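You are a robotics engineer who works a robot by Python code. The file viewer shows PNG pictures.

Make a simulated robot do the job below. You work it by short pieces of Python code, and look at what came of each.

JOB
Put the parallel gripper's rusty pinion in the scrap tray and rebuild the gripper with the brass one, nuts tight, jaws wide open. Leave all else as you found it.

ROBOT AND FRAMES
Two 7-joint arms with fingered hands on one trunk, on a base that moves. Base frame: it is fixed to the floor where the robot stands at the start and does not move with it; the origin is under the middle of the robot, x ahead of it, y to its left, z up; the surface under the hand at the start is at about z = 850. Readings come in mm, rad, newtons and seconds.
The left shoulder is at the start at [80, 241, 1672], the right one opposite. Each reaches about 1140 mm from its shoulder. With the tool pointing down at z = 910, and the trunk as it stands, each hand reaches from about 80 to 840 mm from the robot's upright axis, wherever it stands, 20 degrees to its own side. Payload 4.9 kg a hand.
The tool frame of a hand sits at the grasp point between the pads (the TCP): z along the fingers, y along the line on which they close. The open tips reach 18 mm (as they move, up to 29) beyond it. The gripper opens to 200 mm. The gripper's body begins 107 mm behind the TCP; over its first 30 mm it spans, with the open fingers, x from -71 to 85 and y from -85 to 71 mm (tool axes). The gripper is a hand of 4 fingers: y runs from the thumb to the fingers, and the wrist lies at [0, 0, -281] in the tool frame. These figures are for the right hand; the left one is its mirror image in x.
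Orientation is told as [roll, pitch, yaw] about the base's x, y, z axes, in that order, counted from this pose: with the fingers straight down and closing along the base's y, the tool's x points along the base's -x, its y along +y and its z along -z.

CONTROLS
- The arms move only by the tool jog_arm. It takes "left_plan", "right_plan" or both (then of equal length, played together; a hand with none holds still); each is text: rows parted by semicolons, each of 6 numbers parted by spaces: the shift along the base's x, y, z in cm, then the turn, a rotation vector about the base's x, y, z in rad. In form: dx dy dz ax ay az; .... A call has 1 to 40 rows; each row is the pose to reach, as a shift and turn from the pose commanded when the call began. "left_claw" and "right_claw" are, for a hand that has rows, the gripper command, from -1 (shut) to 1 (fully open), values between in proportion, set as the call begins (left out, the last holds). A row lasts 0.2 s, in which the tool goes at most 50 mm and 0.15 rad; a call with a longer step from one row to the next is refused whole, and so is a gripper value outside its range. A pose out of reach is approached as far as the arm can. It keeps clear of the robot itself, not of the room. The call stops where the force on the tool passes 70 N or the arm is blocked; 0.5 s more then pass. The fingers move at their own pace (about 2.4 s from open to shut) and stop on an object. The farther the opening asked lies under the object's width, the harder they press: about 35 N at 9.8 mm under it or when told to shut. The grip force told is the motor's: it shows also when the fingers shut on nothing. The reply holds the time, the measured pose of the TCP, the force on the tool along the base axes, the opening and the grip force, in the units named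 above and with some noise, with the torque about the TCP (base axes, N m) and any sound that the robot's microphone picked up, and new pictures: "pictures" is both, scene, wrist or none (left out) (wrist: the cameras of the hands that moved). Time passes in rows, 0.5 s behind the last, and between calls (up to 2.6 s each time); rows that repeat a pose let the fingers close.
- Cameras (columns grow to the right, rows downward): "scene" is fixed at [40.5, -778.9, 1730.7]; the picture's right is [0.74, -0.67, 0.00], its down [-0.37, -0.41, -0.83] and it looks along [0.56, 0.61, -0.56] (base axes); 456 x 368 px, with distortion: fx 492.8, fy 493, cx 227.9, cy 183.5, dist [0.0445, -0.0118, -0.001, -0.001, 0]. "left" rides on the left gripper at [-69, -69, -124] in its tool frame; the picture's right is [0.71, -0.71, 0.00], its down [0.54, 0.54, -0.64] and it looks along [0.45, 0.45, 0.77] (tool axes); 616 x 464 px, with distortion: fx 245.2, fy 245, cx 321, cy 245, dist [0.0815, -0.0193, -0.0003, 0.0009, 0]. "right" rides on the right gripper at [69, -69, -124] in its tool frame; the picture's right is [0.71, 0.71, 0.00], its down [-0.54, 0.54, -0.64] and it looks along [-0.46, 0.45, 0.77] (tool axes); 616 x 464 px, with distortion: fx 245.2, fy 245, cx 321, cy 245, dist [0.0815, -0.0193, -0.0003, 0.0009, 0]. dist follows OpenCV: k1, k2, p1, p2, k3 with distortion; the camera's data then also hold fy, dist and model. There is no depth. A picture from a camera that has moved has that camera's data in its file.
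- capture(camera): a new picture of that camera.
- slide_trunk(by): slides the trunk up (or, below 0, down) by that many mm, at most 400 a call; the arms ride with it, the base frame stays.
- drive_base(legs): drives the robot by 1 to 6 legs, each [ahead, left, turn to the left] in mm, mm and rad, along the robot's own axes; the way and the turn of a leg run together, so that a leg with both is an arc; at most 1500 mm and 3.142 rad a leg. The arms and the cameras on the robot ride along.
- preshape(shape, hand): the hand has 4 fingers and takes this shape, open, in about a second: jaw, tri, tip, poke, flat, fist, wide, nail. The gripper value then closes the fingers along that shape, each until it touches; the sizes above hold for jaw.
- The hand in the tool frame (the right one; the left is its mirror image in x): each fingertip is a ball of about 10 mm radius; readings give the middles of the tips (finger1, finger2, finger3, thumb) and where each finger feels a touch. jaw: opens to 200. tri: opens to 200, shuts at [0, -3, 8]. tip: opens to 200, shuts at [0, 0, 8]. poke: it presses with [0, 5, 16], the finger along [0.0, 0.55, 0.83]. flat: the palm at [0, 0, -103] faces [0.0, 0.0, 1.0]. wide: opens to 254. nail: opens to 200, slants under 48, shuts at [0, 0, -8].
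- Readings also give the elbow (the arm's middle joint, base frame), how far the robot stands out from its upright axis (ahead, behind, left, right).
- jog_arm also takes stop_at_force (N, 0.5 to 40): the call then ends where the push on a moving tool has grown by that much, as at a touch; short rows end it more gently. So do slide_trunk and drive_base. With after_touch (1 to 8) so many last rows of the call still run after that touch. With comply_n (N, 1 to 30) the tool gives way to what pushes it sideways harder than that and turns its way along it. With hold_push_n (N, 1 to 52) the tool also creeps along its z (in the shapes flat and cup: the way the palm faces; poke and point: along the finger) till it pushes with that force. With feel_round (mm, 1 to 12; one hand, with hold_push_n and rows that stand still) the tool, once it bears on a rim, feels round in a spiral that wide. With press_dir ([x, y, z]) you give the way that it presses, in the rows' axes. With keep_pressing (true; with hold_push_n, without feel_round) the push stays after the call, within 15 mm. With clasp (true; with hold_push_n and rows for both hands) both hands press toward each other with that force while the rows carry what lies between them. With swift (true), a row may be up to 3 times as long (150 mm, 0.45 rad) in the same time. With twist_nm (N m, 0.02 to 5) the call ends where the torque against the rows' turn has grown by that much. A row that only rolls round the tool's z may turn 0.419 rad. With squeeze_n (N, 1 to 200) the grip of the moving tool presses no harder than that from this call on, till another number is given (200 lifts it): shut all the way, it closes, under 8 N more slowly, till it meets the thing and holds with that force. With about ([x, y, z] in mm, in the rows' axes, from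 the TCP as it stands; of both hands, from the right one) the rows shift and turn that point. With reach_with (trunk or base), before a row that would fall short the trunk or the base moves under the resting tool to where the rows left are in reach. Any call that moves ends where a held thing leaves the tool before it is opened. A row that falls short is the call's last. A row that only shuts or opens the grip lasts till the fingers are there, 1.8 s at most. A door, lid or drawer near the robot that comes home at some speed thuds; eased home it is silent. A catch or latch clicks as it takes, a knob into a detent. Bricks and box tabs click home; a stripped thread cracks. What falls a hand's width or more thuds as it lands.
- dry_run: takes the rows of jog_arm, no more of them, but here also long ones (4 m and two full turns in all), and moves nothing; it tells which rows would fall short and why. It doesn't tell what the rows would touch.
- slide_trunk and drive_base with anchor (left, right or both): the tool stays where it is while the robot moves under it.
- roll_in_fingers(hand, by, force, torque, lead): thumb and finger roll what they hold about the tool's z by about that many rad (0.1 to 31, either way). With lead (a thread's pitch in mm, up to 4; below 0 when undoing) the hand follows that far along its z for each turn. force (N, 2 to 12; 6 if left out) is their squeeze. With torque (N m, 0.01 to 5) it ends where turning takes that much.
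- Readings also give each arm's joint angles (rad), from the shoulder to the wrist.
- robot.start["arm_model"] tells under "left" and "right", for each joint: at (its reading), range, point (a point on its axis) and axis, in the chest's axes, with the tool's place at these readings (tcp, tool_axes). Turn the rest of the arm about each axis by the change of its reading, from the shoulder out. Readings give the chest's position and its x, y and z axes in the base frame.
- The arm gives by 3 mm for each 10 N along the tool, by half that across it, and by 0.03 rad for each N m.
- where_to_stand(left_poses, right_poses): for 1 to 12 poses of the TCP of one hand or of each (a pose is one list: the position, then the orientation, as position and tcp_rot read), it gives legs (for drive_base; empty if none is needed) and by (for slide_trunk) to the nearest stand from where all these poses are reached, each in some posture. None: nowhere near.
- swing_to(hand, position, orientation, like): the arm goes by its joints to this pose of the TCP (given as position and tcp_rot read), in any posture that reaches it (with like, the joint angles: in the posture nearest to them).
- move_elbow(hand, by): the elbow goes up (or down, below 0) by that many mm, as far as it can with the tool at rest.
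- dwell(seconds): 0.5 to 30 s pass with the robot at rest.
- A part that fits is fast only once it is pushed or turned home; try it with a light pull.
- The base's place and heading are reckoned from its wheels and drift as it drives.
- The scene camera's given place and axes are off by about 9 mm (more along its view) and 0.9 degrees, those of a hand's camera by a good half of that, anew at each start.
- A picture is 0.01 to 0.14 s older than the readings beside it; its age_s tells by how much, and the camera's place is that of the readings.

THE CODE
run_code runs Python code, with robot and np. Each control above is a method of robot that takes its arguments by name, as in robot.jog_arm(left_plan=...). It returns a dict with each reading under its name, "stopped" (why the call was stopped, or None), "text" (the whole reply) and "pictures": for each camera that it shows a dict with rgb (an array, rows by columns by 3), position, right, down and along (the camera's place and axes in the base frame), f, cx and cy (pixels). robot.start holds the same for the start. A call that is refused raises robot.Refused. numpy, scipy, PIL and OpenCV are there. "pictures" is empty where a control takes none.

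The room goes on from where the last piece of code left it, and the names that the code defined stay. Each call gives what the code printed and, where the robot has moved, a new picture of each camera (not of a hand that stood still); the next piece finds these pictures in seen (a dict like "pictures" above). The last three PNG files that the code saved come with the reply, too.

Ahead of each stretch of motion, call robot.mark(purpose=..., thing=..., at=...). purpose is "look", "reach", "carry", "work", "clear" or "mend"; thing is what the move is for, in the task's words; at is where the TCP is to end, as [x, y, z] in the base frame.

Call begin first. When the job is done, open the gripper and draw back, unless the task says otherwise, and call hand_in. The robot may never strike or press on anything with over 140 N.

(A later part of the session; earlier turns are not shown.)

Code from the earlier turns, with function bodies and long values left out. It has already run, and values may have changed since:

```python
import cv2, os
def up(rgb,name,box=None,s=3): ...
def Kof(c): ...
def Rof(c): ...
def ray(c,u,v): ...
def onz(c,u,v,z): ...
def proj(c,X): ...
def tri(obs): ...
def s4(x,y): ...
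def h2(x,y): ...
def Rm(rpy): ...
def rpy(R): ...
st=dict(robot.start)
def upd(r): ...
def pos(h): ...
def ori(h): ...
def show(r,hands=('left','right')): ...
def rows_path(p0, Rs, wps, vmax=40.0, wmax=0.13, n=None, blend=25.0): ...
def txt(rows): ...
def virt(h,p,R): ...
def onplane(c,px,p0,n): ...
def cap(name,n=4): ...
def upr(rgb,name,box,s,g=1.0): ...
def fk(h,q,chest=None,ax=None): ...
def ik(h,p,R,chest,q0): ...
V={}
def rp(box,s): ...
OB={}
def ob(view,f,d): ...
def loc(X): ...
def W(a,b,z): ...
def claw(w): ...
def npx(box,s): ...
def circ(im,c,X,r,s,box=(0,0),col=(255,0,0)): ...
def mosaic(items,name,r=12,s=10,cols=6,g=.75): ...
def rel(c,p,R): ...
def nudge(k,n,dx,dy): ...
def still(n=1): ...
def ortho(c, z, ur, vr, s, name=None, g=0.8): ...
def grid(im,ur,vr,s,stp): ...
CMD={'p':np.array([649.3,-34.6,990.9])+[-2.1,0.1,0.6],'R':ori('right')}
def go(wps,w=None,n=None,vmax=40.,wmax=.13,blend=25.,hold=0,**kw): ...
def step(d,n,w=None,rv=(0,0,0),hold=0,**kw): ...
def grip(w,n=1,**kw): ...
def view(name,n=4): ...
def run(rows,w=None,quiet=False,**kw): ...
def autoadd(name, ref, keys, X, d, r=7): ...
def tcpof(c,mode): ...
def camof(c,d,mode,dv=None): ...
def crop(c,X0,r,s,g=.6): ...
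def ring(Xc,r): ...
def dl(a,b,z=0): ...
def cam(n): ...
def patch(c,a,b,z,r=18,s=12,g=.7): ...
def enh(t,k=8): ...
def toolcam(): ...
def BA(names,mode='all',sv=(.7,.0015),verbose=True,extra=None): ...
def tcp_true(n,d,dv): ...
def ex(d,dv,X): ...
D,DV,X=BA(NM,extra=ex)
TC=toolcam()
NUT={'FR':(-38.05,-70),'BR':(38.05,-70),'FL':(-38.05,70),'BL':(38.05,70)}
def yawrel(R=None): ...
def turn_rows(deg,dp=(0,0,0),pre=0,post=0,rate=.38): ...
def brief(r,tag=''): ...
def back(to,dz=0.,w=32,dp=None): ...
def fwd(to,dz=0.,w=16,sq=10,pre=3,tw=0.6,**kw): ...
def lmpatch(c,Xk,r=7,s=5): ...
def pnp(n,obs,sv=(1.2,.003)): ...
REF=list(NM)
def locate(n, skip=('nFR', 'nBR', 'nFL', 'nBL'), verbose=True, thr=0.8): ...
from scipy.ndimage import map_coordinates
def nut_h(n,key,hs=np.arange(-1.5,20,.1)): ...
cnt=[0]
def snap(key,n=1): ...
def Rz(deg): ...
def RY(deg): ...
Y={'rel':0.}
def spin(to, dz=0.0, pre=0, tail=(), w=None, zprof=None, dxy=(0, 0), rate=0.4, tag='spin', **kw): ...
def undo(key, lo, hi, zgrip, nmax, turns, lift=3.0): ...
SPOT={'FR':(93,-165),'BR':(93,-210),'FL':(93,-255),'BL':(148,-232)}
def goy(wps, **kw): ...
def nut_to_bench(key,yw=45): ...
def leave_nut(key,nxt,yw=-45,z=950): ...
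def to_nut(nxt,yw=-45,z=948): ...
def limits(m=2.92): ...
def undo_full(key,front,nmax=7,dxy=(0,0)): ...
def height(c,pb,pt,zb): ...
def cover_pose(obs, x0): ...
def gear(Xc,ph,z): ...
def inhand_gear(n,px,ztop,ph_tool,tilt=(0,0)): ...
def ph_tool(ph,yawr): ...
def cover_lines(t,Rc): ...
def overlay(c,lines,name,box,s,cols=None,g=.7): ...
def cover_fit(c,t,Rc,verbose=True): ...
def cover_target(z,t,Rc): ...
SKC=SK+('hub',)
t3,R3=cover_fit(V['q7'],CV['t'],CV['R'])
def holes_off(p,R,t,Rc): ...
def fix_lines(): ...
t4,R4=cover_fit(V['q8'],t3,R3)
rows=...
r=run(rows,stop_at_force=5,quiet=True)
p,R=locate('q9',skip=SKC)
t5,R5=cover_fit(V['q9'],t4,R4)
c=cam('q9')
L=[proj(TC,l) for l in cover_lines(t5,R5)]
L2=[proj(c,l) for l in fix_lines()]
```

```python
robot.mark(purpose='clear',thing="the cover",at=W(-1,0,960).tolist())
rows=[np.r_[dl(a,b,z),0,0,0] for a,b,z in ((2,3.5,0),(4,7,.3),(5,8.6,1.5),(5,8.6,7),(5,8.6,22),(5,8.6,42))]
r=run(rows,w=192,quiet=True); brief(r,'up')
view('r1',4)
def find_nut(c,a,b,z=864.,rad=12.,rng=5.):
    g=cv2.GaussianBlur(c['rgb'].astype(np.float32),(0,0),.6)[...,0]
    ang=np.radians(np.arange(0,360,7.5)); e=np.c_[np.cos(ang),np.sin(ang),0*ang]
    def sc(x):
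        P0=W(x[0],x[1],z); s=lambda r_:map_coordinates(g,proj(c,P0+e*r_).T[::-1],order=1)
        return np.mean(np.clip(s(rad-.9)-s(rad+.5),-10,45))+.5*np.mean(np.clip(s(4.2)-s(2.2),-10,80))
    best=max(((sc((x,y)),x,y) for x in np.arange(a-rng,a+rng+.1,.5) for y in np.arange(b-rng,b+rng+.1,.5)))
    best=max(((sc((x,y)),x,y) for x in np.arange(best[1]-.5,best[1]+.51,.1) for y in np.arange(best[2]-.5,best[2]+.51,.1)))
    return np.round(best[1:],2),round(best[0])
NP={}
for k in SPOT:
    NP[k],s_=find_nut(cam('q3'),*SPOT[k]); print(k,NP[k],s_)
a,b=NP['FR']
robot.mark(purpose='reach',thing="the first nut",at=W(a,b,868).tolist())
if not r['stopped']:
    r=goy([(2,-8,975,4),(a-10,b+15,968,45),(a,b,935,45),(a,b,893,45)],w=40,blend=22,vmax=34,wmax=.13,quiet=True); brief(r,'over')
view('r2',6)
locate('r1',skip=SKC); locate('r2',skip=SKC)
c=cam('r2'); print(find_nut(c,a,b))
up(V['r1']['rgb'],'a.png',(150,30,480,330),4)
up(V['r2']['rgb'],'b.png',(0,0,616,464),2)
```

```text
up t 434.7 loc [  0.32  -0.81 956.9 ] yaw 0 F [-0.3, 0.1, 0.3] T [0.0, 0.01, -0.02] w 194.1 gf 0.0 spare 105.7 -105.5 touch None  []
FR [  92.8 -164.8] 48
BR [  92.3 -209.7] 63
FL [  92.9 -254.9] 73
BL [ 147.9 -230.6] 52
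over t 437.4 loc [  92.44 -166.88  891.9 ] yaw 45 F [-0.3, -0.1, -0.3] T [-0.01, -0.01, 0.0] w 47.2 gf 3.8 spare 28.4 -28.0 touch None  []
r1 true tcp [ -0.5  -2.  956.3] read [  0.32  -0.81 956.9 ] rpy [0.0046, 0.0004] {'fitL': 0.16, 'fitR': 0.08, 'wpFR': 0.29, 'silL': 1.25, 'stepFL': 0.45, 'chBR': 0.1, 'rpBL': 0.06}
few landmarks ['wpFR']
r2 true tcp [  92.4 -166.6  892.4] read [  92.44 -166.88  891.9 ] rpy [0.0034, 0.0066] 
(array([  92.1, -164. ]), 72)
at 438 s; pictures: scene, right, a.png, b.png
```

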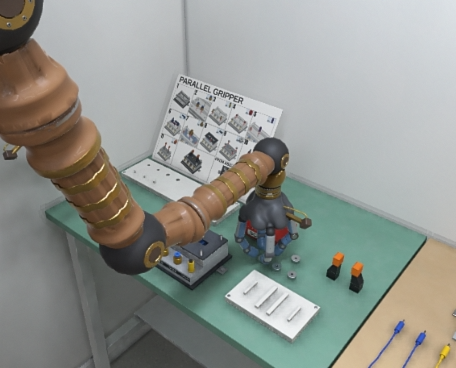

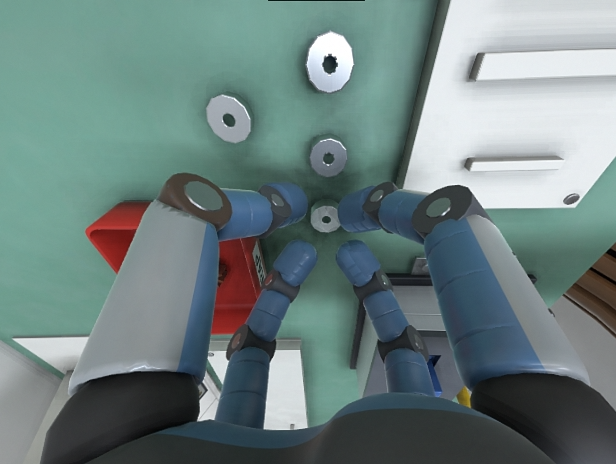

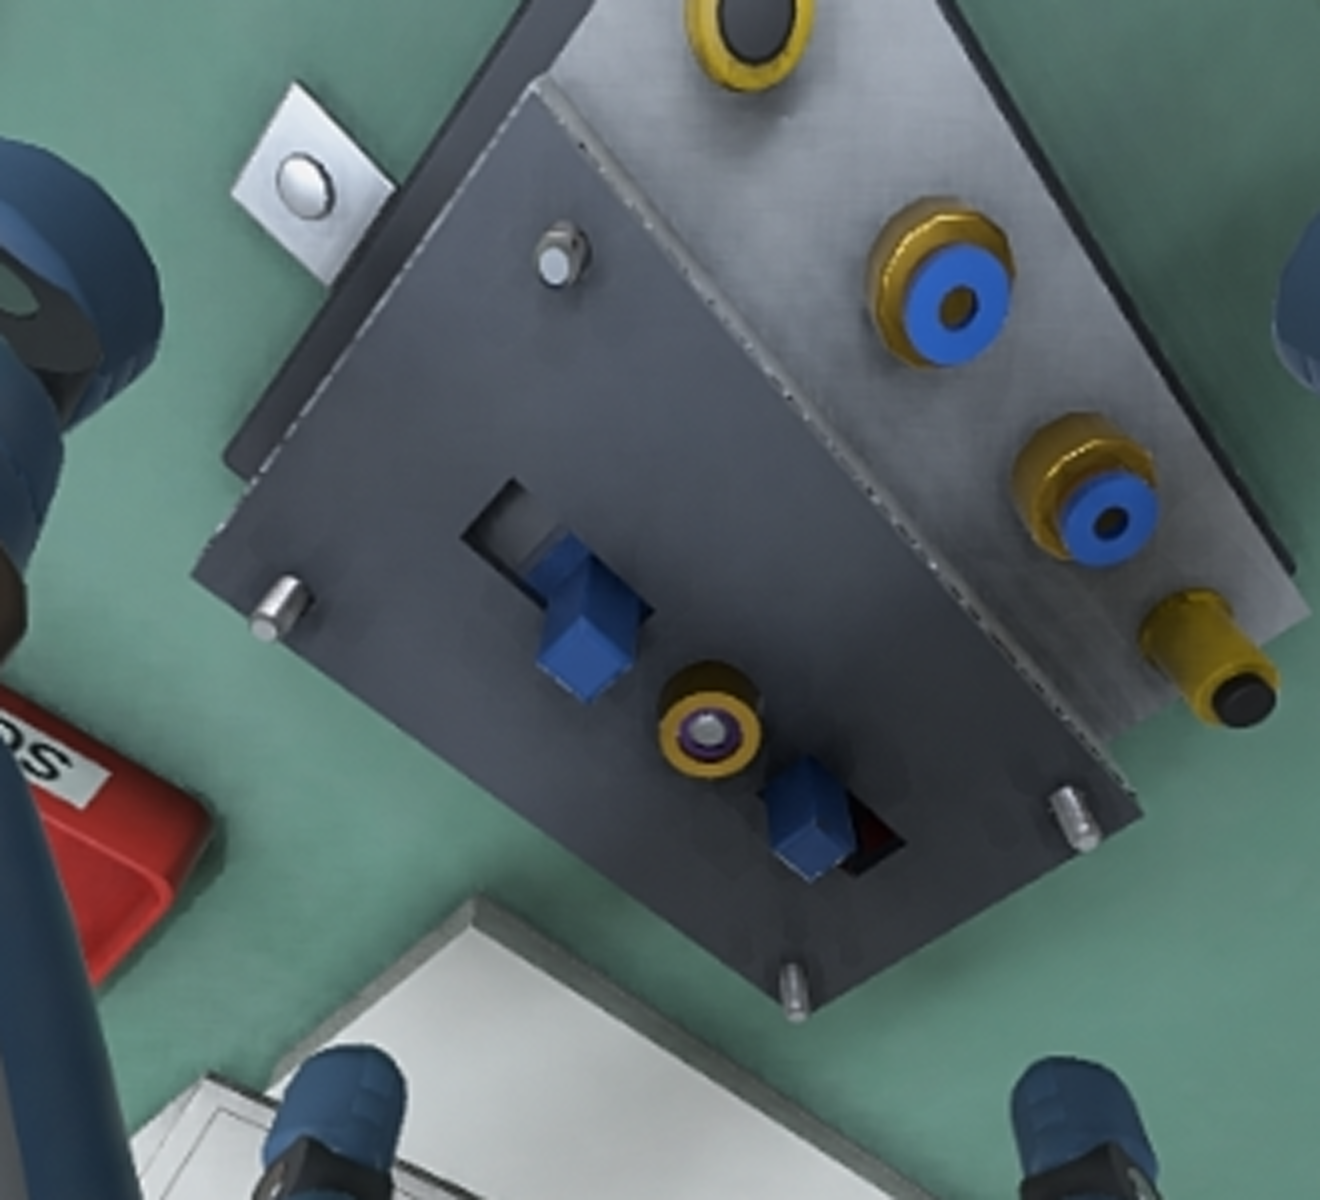

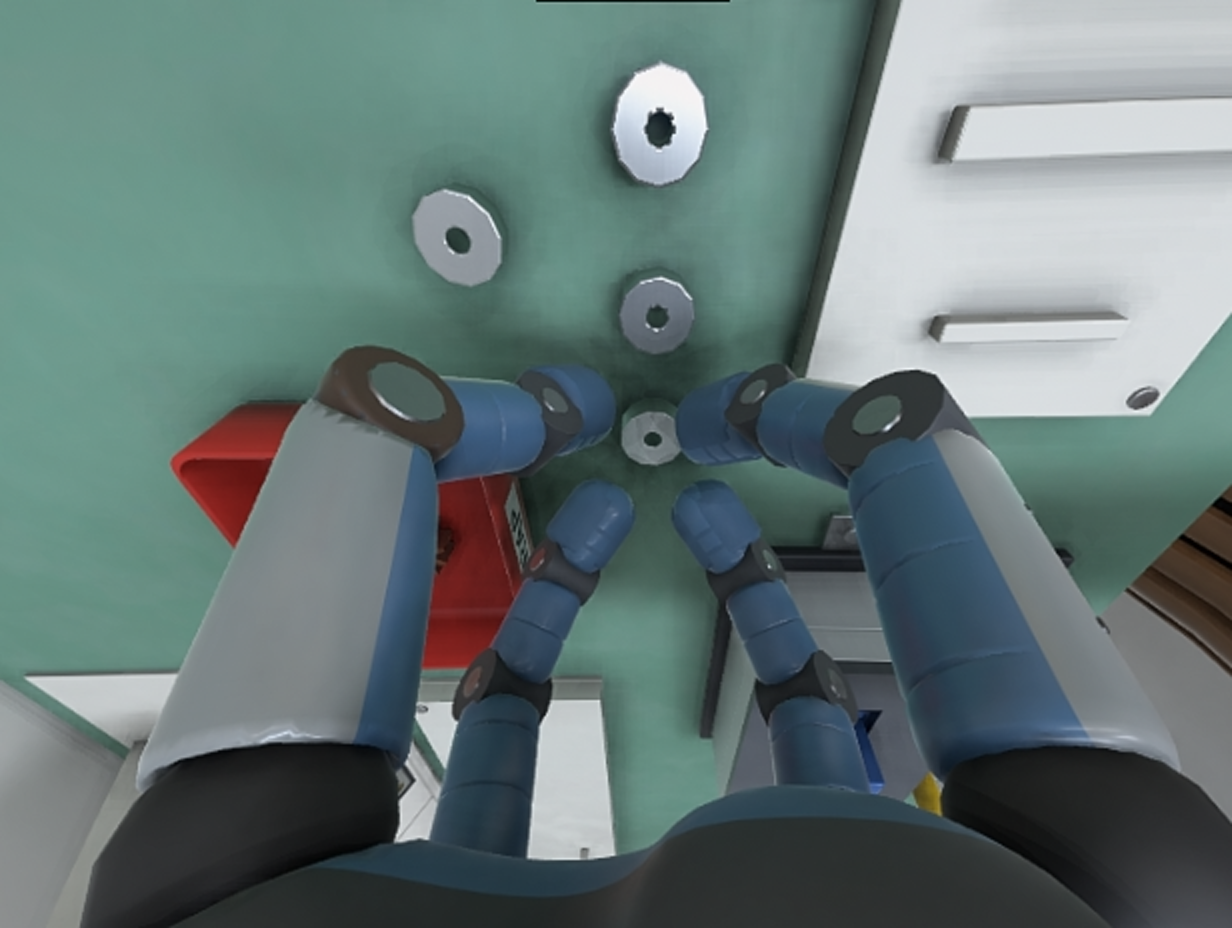

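```python
def nut_in_hand(c,z,x0=(0,0),rng=3.,tag=''):
    g=cv2.GaussianBlur(c['rgb'].astype(np.float32),(0,0),.6)[...,0]
    ang=np.radians(np.arange(0,360,6)); e=np.c_[np.cos(ang),np.sin(ang),0*ang]
    def sc(x,y):
        P0=np.array([x,y,z]); s=lambda r_:map_coordinates(g,proj(TC,P0+e*r_).T[::-1],order=1)
        return np.mean(np.clip(s(11.1)-s(12.5),-10,45))+.5*np.mean(np.clip(s(4.2)-s(2.2),-10,80))
    best=max(((sc(x,y),x,y) for x in np.arange(x0[0]-rng,x0[0]+rng+.1,.4) for y in np.arange(x0[1]-rng,x0[1]+rng+.1,.4)))
    best=max(((sc(x,y),x,y) for x in np.arange(best[1]-.4,best[1]+.41,.1) for y in np.arange(best[2]-.4,best[2]+.41,.1)))
    return np.array([best[1],best[2],z]),round(best[0])
def take_nut(d,ztrue,tag):
    # d: shift (a,b) to the nut's axis; ztrue: present true height of the TCP
    dz=869.2-ztrue
    r=run([np.r_[dl(d[0]*t,d[1]*t,dz*s_),0,0,0] for t,s_ in ((.6,.2),(1,.55),(1,.85),(1,1))],w=34,quiet=True); brief(r,'down')
    if r['stopped'] or abs(r['right_wrist_force'][2])>4: return None
    r=grip(16,2,squeeze_n=12,quiet=True); brief(r,'grip')
    c=view('t'+tag,4); z=np.mean([c['p'][2],tcpof(c,'cam')[0][2],869.2]); print('  tcp z',c['p'][2],tcpof(c,'cam')[0][2],r['right_fingertips'])
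    return z-864.
def carry_nut(key,yw,via=()):
    a,b=NUT[key]; l=loc(CMD['p']); y0=Y['rel']
    robot.mark(purpose='carry',thing="nut onto its stud (%s)"%key,at=W(a,b,933).tolist())
    wp=[(l[0],l[1],900,y0),(l[0]+(a-l[0])*.15,l[1]+(b-l[1])*.15,962,y0+(yw-y0)*.2)]+list(via)+[(a,b,963,yw),(a,b,948.5,yw)]
    r=goy(wp,blend=16,vmax=34,wmax=.135,quiet=True); brief(r,'hover'); print('  limits',np.round(limits(2.96)))
    return r
def nut_check(key,zt,name,n=6):
    view(name,n); p,R=locate(name,skip=('nFR','nBR','nFL','nBL','hub'),verbose=True)
    t,s_=nut_in_hand(V[name],zt); top=p+R@t; bot=p+R@(t+[0,0,14]); a,b=NUT[key]
    off=loc(bot)-[a,b,925.5]; print('  in hand',t,s_,' nut bottom from stud top',off)
    c=cam(name); x,y_=proj(TC,t)[0]
    L=[proj(TC,ring(t,12)),proj(TC,ring(t,3.2)),proj(c,ring(W(a,b,925.5),3)),proj(c,ring(W(a,b,910.5),3.5))]
    overlay(V[name],L,'a.png',(int(x)-45,int(y_)-55,int(x)+45,int(y_)+35),11,cols=[(255,0,0)]*2+[(0,255,0)]*2)
    return off,t,p,R
zt=take_nut((0,2.2),892.4,'FR')
print(zt)
if zt is not None and 19<st['right_width']<27:
    r=carry_nut('FR',100)
    off,tn,p,R=nut_check('FR',zt,'r3')
    upr(cap('left',6)['rgb'],'b.png',(0,70,190,230),6,.6)
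```

```text
down t 438.9 loc [  93.83 -163.65  869.3 ] yaw 45 F [-0.4, -0.4, 2.8] T [0.0, 0.01, -0.01] w 33.7 gf 0.1 spare 27.7 -26.8 touch [[26.3, 0.5, 18.5], [-6.7, 24.0, 19.7], None, [-3.6, -26.4, 19.0]]  []
grip t 439.9 loc [  93.28 -163.97  868.3 ] yaw 45 F [0.4, 0.5, 0.1] T [-0.04, 0.03, -0.03] w 23.2 gf 12.2 spare 19.5 -17.1 touch [[11.6, -0.7, 7.8], [-1.3, 11.2, 7.0], [-10.5, -0.4, 6.6], [1.2, -12.7, 7.7]]  []
  tcp z 868.3 868.0652308160077 [[19.5, 0.7, 7.6], [0.5, 18.2, 6.5], [-17.1, -0.2, 6.8], [-0.2, -19.5, 7.4]]
4.521743605335928
hover t 445.6 loc [-37.97 -71.5  945.9 ] yaw 100 F [-0.1, 0.5, 0.5] T [0.03, 0.0, 0.0] w 24.4 gf 11.7 spare 19.2 -17.5 touch [[12.0, -1.7, 7.9], [-0.6, 11.4, 7.3], [-11.8, 0.3, 6.9], [2.4, -13.7, 6.9]]  []
  limits [-204.  135.]
few landmarks ['wpFR']
r3 true tcp [-37.9 -71.3 947.1] read [-37.97 -71.5  945.9 ] rpy [0.0034, 0.0021] 
  in hand [ 0.4  -0.2   4.52] 26  nut bottom from stud top [ 0.34 -1.71  3.11]
at 446 s; pictures: scene, right, a.png, b.png
```

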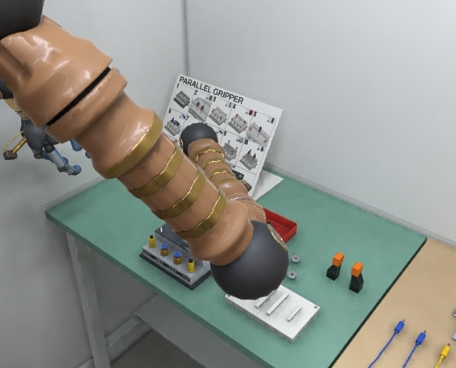

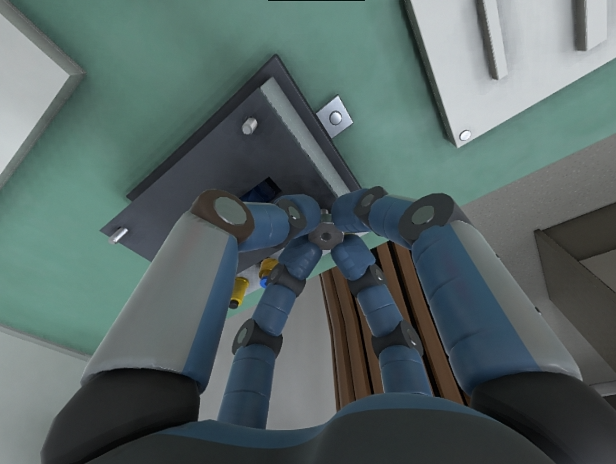

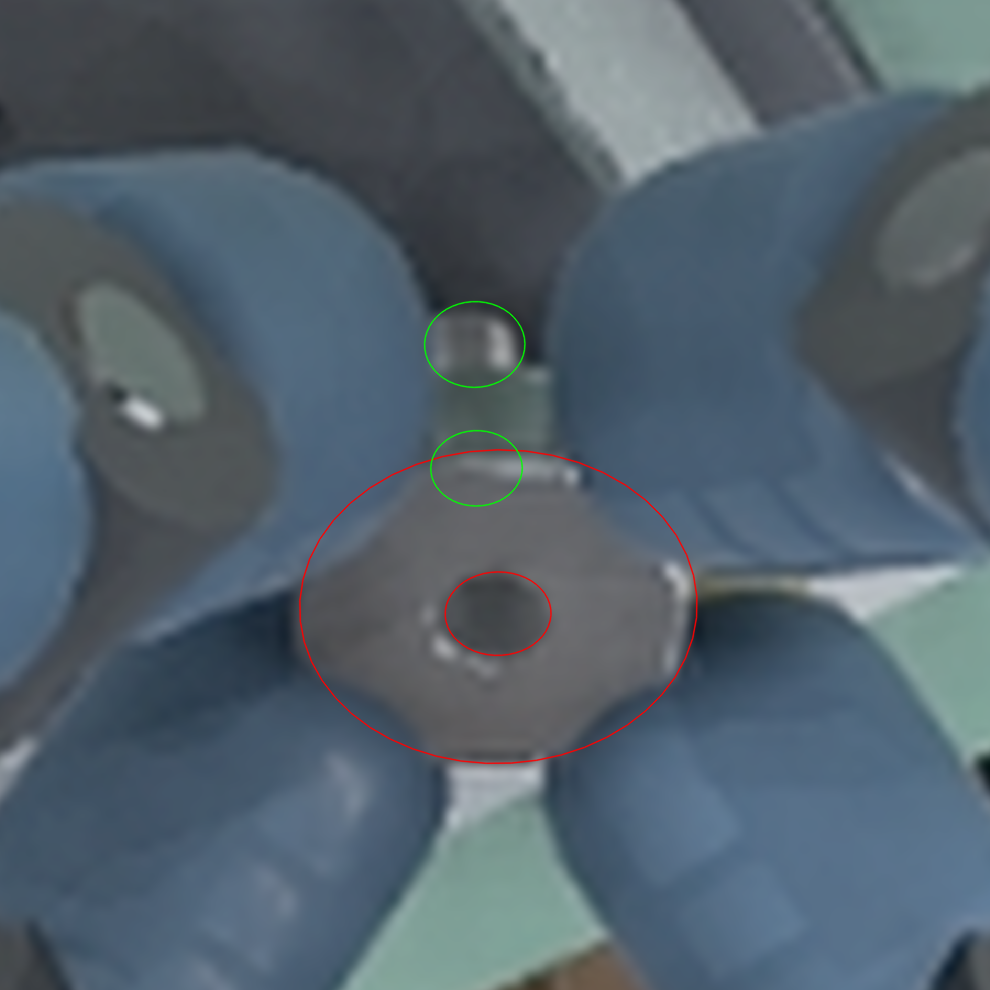

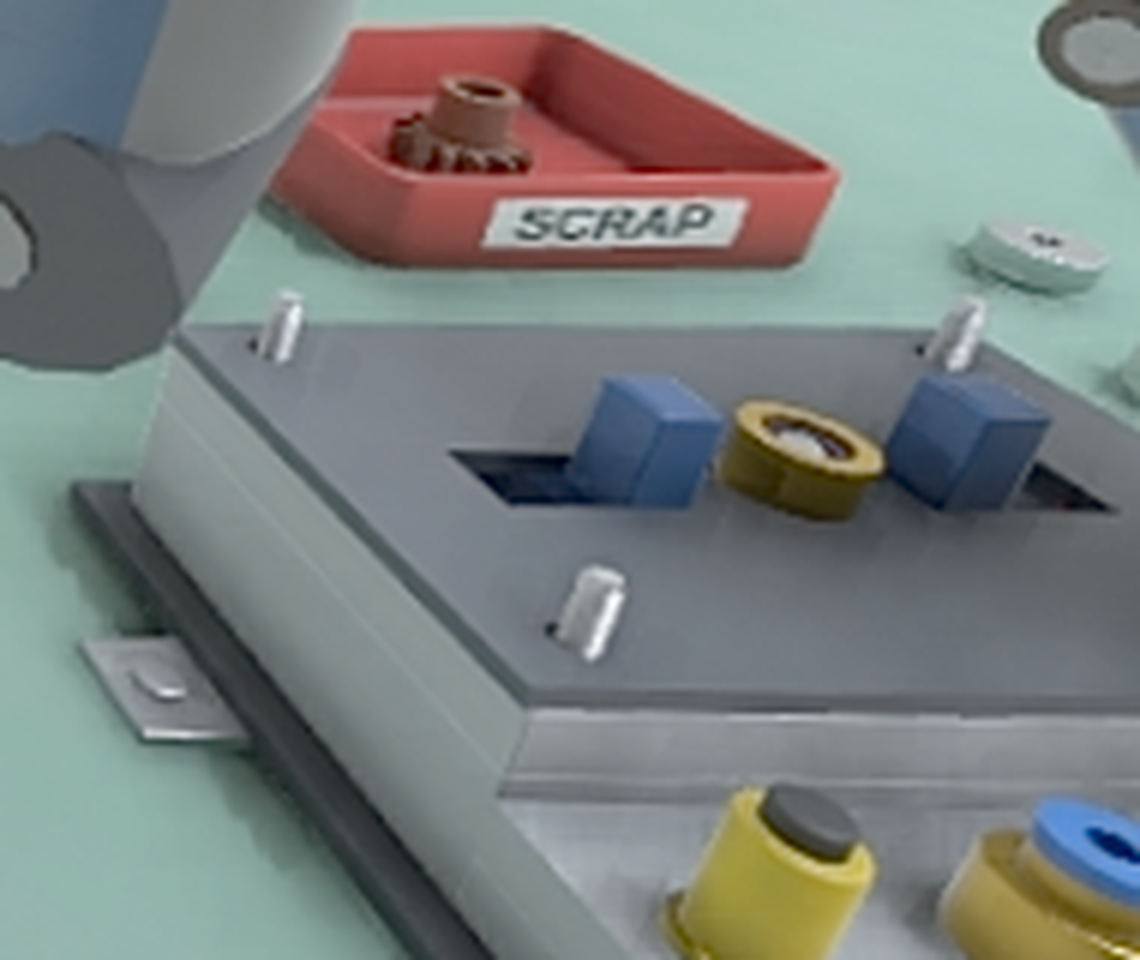

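```python
print(st['right_elbow'],st['right_joint angles'],pos('left'))
for k,(a,b) in NUT.items(): X['st'+k]=W(a,b,925.5); OB.setdefault('st'+k,{})
X['cvBR']=W(48,-85,910.5); X['cvBL']=W(48,85,910.5); X['cvFR']=W(-48,-85,910.5); X['cvFL']=W(-48,85,910.5)
for k in ('cvBR','cvBL','cvFR','cvFL'): OB.setdefault(k,{})
c=cam('r3'); ks=['tabR','rpBL','wpFR','stBR','stBL','cvBR','cvBL','silL']
mosaic([(k,V['r3'],proj(c,X[k])[0]) for k in ks],'a.png',r=12,s=14,cols=4)
c=cam('r1'); ks=['tabR','stFR','stBR','stBL','stFL','cvBR','cvFR','cvFL']
mosaic([(k,V['r1'],proj(c,X[k])[0]) for k in ks],'b.png',r=12,s=14,cols=4)
```

```text
[406.8, -423.6, 1270.6] [0.864, 0.695, -1.902, 1.81, 0.649, -1.553, -2.347] [ 497.3  305.1 1072.6]
at 446 s; pictures: a.png, b.png
```

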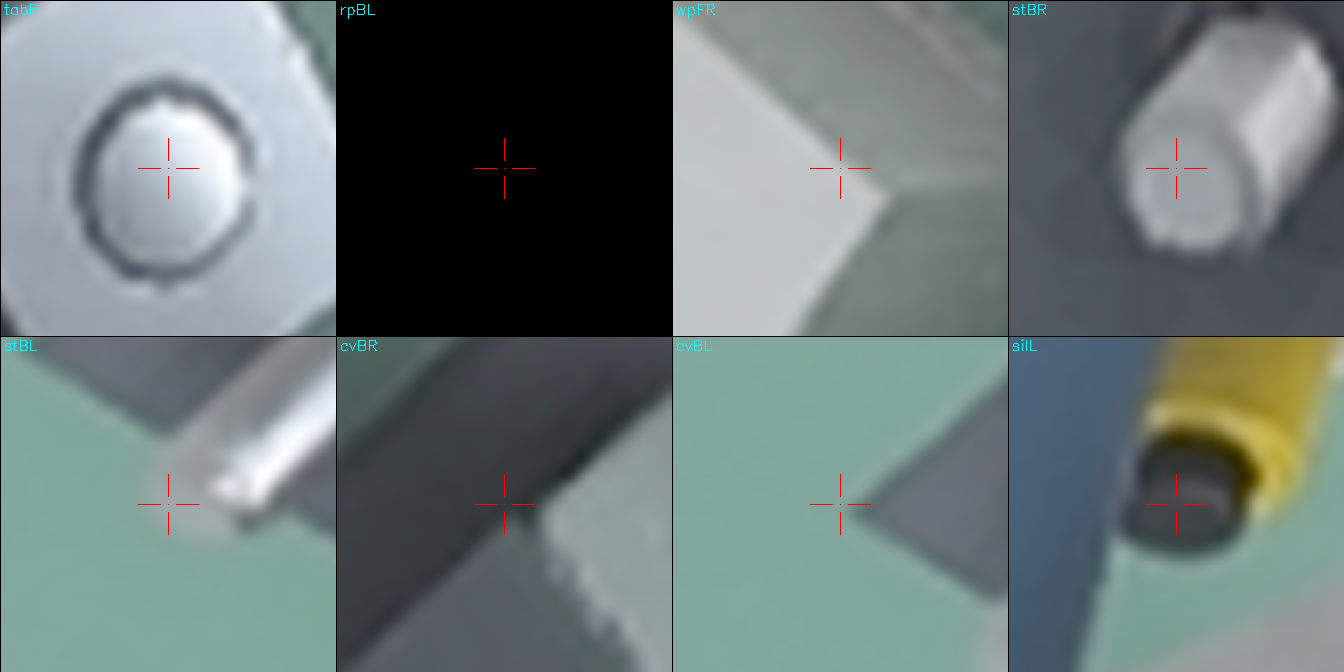

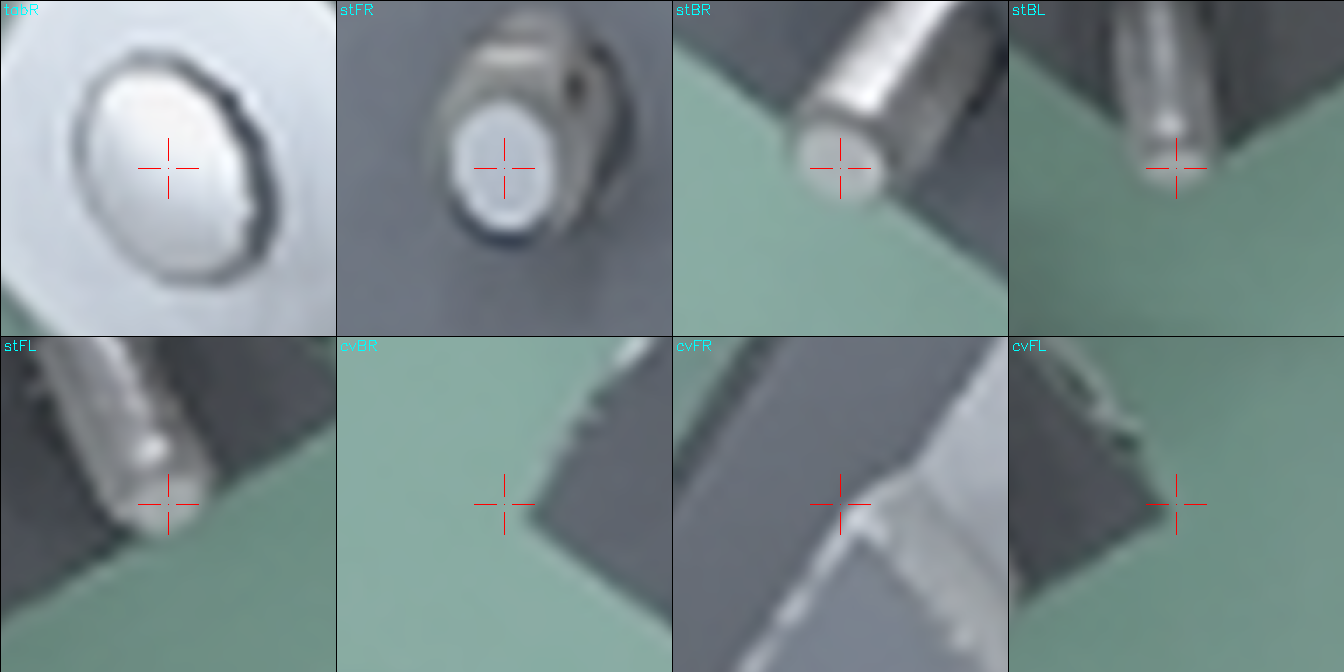

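```python
def manual(n,offs,s=14):
    c=cam(n); obs={k:proj(c,X[k])[0]+np.array(o)/s for k,o in offs.items()}
    res=pnp(n,obs); p,R=tcp_true(n,D,DV.get(n)); print(n,loc(p),np.round(rpy(R)[:2],4).tolist(),dict(zip(obs,res.tolist()))); return p,R,obs
p,R,obs3=manual('r3',{'tabR':(-2,14),'stBR':(12,22),'stBL':(20,10),'silL':(3,18)})
print(loc(p+R@(tn+[0,0,14]))-[*NUT['FR'],925.5], 'wpFR',proj(cam('r3'),X['wpFR']))
c=cam('r3'); x,y_=proj(TC,tn)[0]
L=[proj(TC,ring(tn,12)),proj(TC,ring(tn,3.2)),proj(c,ring(X['stFR'],3)),proj(c,ring(W(*NUT['FR'],910.5),3.))]
overlay(V['r3'],L,'a.png',(int(x)-30,int(y_)-40,int(x)+30,int(y_)+20),16,cols=[(255,0,0)]*2+[(0,255,0)]*2,g=.5)
```

```text
r3 [-37.18 -71.58 947.41] [0.0021, 0.004] {'tabR': 0.34, 'stBR': 0.12, 'stBL': 0.28, 'silL': 0.77}
[ 1.11 -2.02  3.39] wpFR [[67.81 74.93]]
at 446 s; pictures: a.png
```

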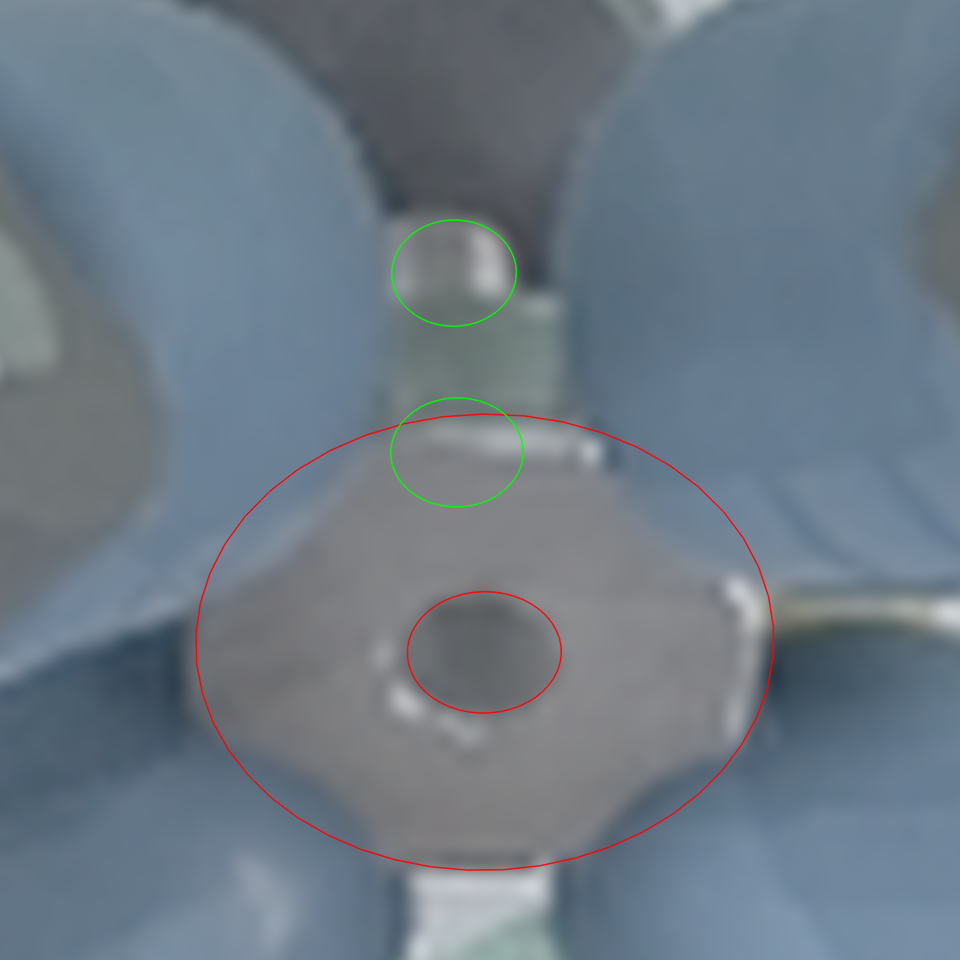

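```python
tn=np.array([-.15,-.15,4.5]); off=loc(p+R@(tn+[0,0,14]))-[*NUT['FR'],925.5]; print(off,loc(CMD['p']))
def lower_nut(key,off,extra=13.5):
    h=off[2]
    zs=[-.15*h,-.55*h,-h,-h-2,-h-5,-h-8,-h-10.5,-h-12,-h-extra]
    rows=[np.r_[dl(-off[0]*t,-off[1]*t,z),0,0,0] for t,z in zip([.8]+[1]*8,zs)]
    r=run(rows,stop_at_force=3,quiet=True); brief(r,'on stud'); print('  cmd',loc(CMD['p']),r['right_fingertips'])
    return r
r=lower_nut('FR',off)
view('r4',6)
c=cam('r4'); ks=['tabR','stBR','stBL','silL']
mosaic([(k,V['r4'],proj(c,X[k])[0]) for k in ks],'b.png',r=12,s=14,cols=4)
L=[proj(TC,ring(tn,12)),proj(TC,ring(tn,3.2)),proj(c,ring(X['stFR'],3)),proj(c,ring(W(*NUT['FR'],910.5),3.))]
overlay(V['r4'],L,'a.png',(int(x)-30,int(y_)-40,int(x)+30,int(y_)+20),16,cols=[(255,0,0)]*2+[(0,255,0)]*2,g=.5)
```

```text
[ 0.96 -1.48  3.41] [-38.05 -70.   948.5 ]
on stud t 448.1 loc [-39.36 -69.27 930.3 ] yaw 100 F [-0.7, 2.3, 1.2] T [0.01, 0.01, -0.01] w 24.6 gf 12.4 spare 19.2 -17.5 touch [[12.6, -1.6, 6.9], [-0.9, 11.4, 6.2], [-10.4, 0.9, 7.1], [0.6, -13.2, 6.1]] STOP stopped in row 9 (right hand): the force on the tool changed by as muc []
  cmd [-39.01 -68.52 931.59] [[19.2, -0.8, 7.1], [0.0, 17.8, 6.1], [-17.5, -1.0, 7.1], [0.4, -19.5, 6.2]]
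at 448 s; pictures: scene, right, b.png, a.png
```

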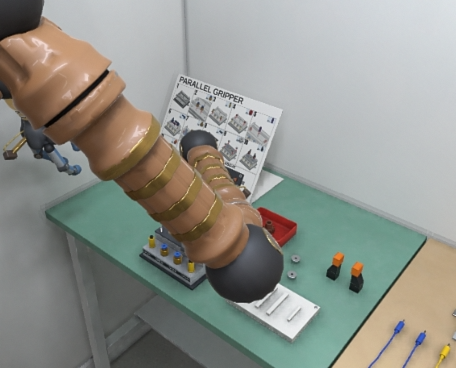

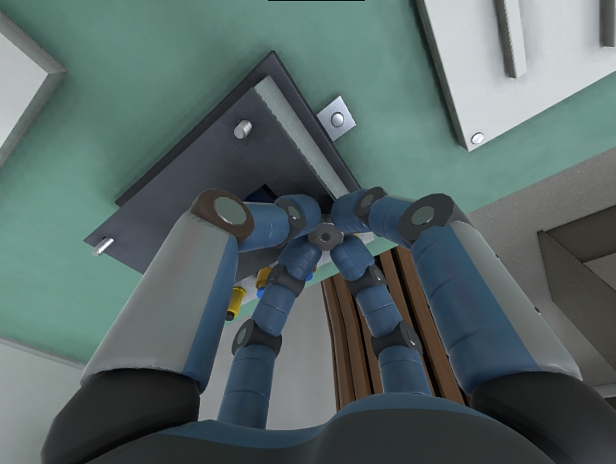

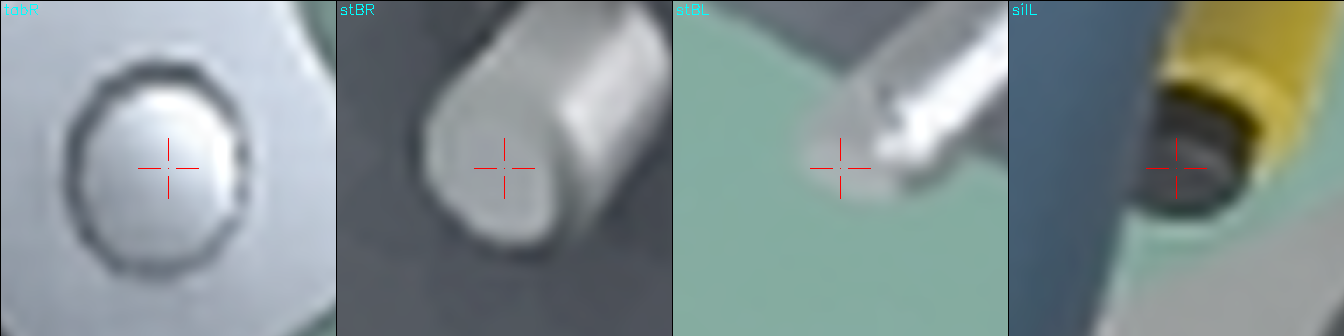

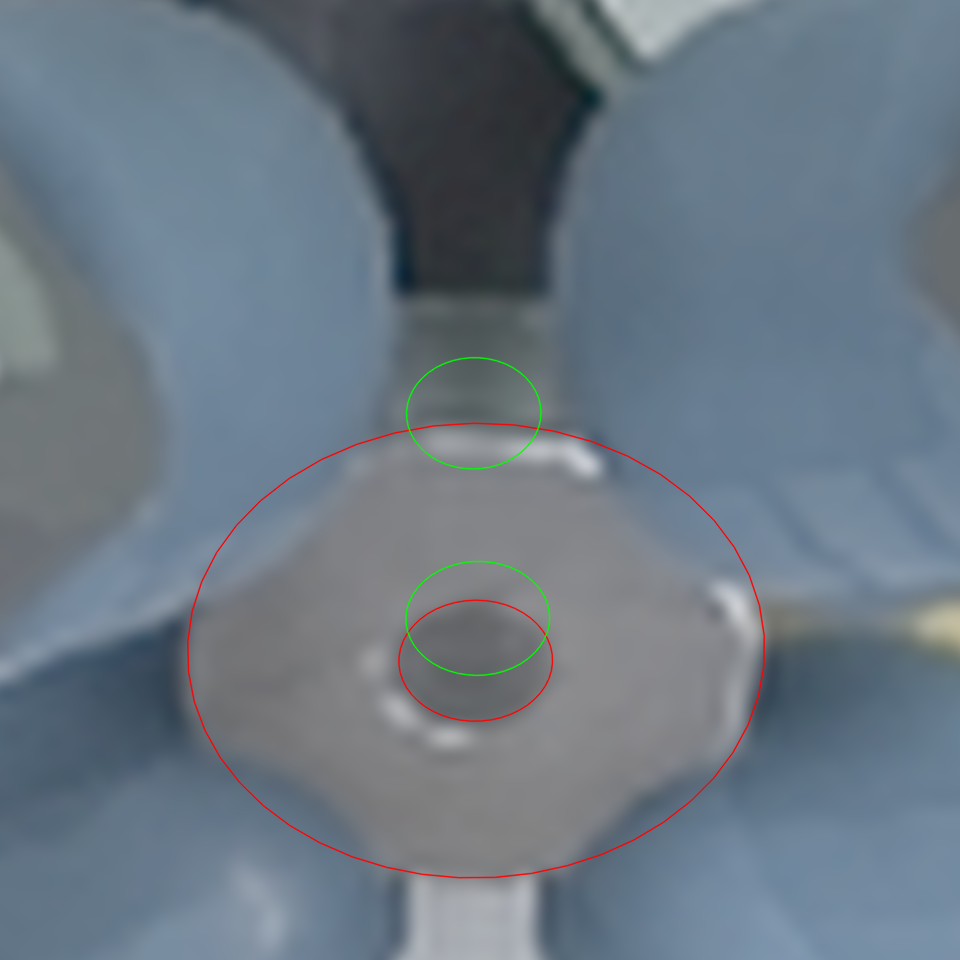

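```python
p,R,obs4=manual('r4',{'tabR':(-8,2),'stBR':(-12,4),'stBL':(18,3),'silL':(3,0)})
print('cam z',tcpof(V['r4'],'cam')[0][2])
CMD['p'][2]=p[2]
lo,hi=limits(2.96); lo=np.ceil(lo); hi=np.floor(hi); print(lo,hi)
robot.mark(purpose='work',thing="screw the nut on (FR)",at=W(*NUT['FR'],929.3).tolist())
y0=Y['rel']; r=spin(lo,dz=-.5-(y0-lo)/360,pre=(-.5,),twist_nm=.15,tag='turn')
print(r['right_fingertips'])
view('r5',4); c=cam('r5')
print(nut_h('r5','FR'))
L=[proj(TC,ring(tn,12)),proj(TC,ring(tn,3.2)),proj(c,ring(X['stFR'],3)),proj(c,ring(W(*NUT['FR'],910.5),3.))]
overlay(V['r5'],L,'a.png',(int(x)-30,int(y_)-40,int(x)+30,int(y_)+20),16,cols=[(255,0,0)]*2+[(0,255,0)]*2,g=.5)
```

```text
r4 [-39.05 -69.84 931.93] [0.0019, -0.0001] {'tabR': 0.05, 'stBR': 0.18, 'stBL': 0.28, 'silL': 0.22}
cam z 932.6156065660873
-204.0 134.0
turn t 451.8 loc [-38.94 -70.54 930.  ] cmdz 930.6 yaw -204 q7 2.292 F [0.9, -0.6, 1.3] T [0.03, -0.01, 0.01] w 23.6 gf 11.5  []
[[19.2, -0.8, 7.1], [0.0, 17.8, 6.1], [-18.7, 0.2, 6.2], [0.0, -18.2, 6.8]]
(2.2, 31)
at 452 s; pictures: scene, right, a.png
```

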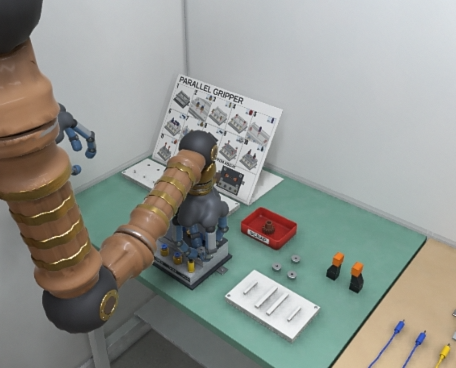

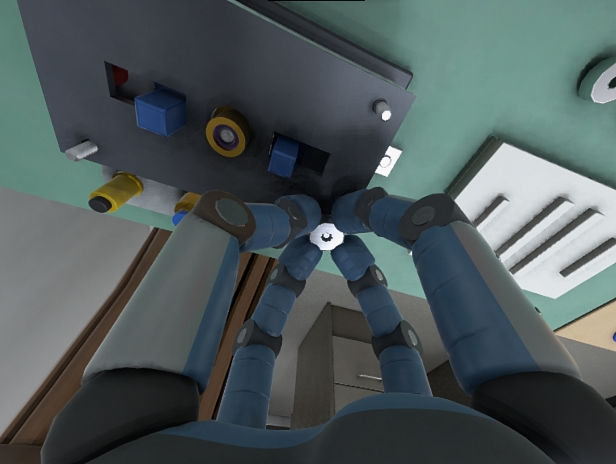

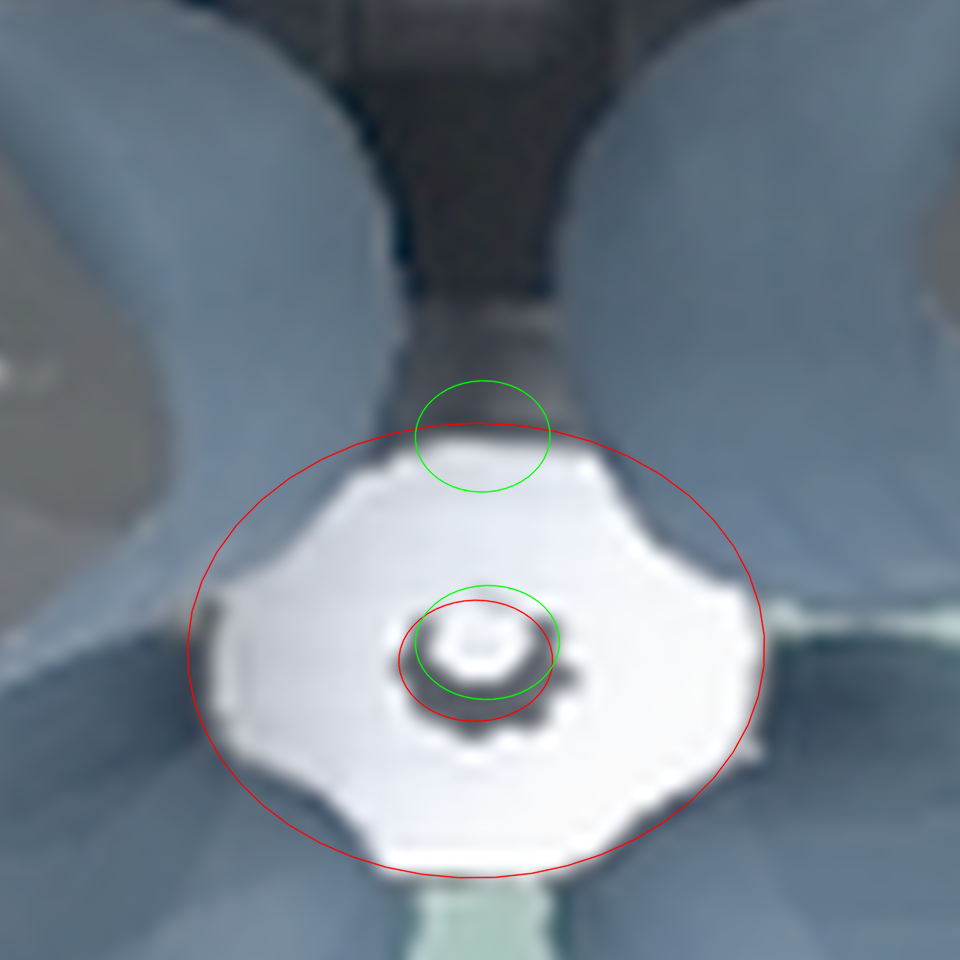

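```python
def zsync(n=None):
    c=V[n] if n else view('tmp',1)
    return np.mean([pos('right')[2],tcpof(c,'cam')[0][2],CMD['p'][2]])
def run_down(key,h,front,nmax=5,dxy=(0,0),sq=13):
    # h: the nut's present height over its seat (mm)
    for i in range(nmax):
        lo,hi=limits(2.96); lo=np.ceil(lo); hi=np.floor(hi)
        if front:
            while not 22<=hi%90<=68: hi-=1
            while not 22<=lo%90<=68: lo+=1
        per=(hi-lo)/360; z=max(929.5,928.7+h); z0=CMD['p'][2]
        up_=max(0,935.5-z0) if front else max(0,z-z0)+.3
        dn=z-(z0+up_)
        r=spin(hi,dz=up_,pre=(0,up_*.6,up_),tail=(dn*.6,dn) if dn<-1.5 else (dn,),w=31,twist_nm=.3,tag='back',dxy=dxy); dxy=(0,0)
        if r['stopped']: return 'back stopped'
        r=spin(lo,dz=max(929.3,z-per)-z,pre=3,w=16,squeeze_n=sq,twist_nm=.15,tag='turn')
        if r['stopped']: print(r['stopped']); return 'seat'
        h-=per; cnt[0]+=1; nm='s%d'%cnt[0]; view(nm,2); locate(nm,skip=('nFR','nBR','nFL','nBL'),verbose=False); print('     expect %.1f'%h,'seen',nut_h(nm,key),nm)
    return 'no stop'
print(run_down('FR',2.7,True,nmax=4,dxy=(.6,-.6)))
view('r6',4); c=cam('r6'); locate('r6'); print(nut_h('r6','FR'),st['right_fingertips'])
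L=[proj(c,ring(X['stFR'],3)),proj(c,ring(W(*NUT['FR'],924.5),12))]
overlay(V['r6'],L,'a.png',(int(x)-30,int(y_)-40,int(x)+30,int(y_)+20),16,cols=[(0,255,0)]*2,g=.5)
```

```text
back t 456.9 loc [-37.65 -69.32 929.8 ] cmdz 931.4 yaw 68 q7 -1.676 F [-0.2, 0.4, -0.7] T [0.01, -0.02, 0.02] w 30.9 gf 0.1  []
turn t 461.6 loc [-37.68 -70.22 929.7 ] cmdz 930.5 yaw -242 q7 2.946 F [3.0, 0.4, -0.1] T [-0.03, -0.01, 0.02] w 21.8 gf 12.5  []
     expect 1.8 seen (12.0, 3) s25
back t 467.0 loc [-38.59 -69.58 929.3 ] cmdz 930.5 yaw 68 q7 -1.726 F [0.4, 0.0, 1.4] T [0.02, -0.06, 0.02] w 29.4 gf 0.1  []
turn t 471.7 loc [-37.6  -68.32 928.8 ] cmdz 929.7 yaw -242 q7 2.958 F [2.5, -1.9, 0.2] T [0.02, -0.09, 0.02] w 22.5 gf 13.2  []
     expect 1.0 seen (11.4, 3) s26
back t 476.7 loc [-37.22 -69.18 929.2 ] cmdz 929.7 yaw 68 q7 -1.567 F [-0.4, -0.1, 0.8] T [0.0, 0.02, 0.0] w 31.3 gf 0.0  []
turn t 481.5 loc [-38.46 -70.01 928.2 ] cmdz 929.3 yaw -242 q7 2.953 F [0.1, -0.4, -0.5] T [0.06, -0.05, 0.04] w 21.5 gf 12.8  []
     expect 0.1 seen (19.2, 7) s27
back t 486.4 loc [-38.16 -70.05 928.7 ] cmdz 929.5 yaw 68 q7 -1.6 F [0.2, 0.5, 3.6] T [0.06, -0.05, 0.0] w 31.0 gf 0.1  []
turn t 490.6 loc [-38.72 -69.06 927.4 ] cmdz 929.3 yaw -242 q7 2.948 F [1.0, 0.6, -0.4] T [0.0, 0.01, 0.14] w 23.1 gf 12.8  []
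     expect -0.7 seen (19.9, 6) s28
no stop
r6 true tcp [-39.2 -68.9 927.6] read [-38.72 -69.06 927.4 ] rpy [0.0083, 0.002] {'slotLf': 4.02, 'slotLb': 1.05}
(19.9, 6) [[17.5, -4.7, 4.8], [4.0, 16.9, 5.2], [-15.1, 2.7, 5.5], [-0.3, -16.0, 4.7]]
at 491 s; pictures: scene, right, a.png
```

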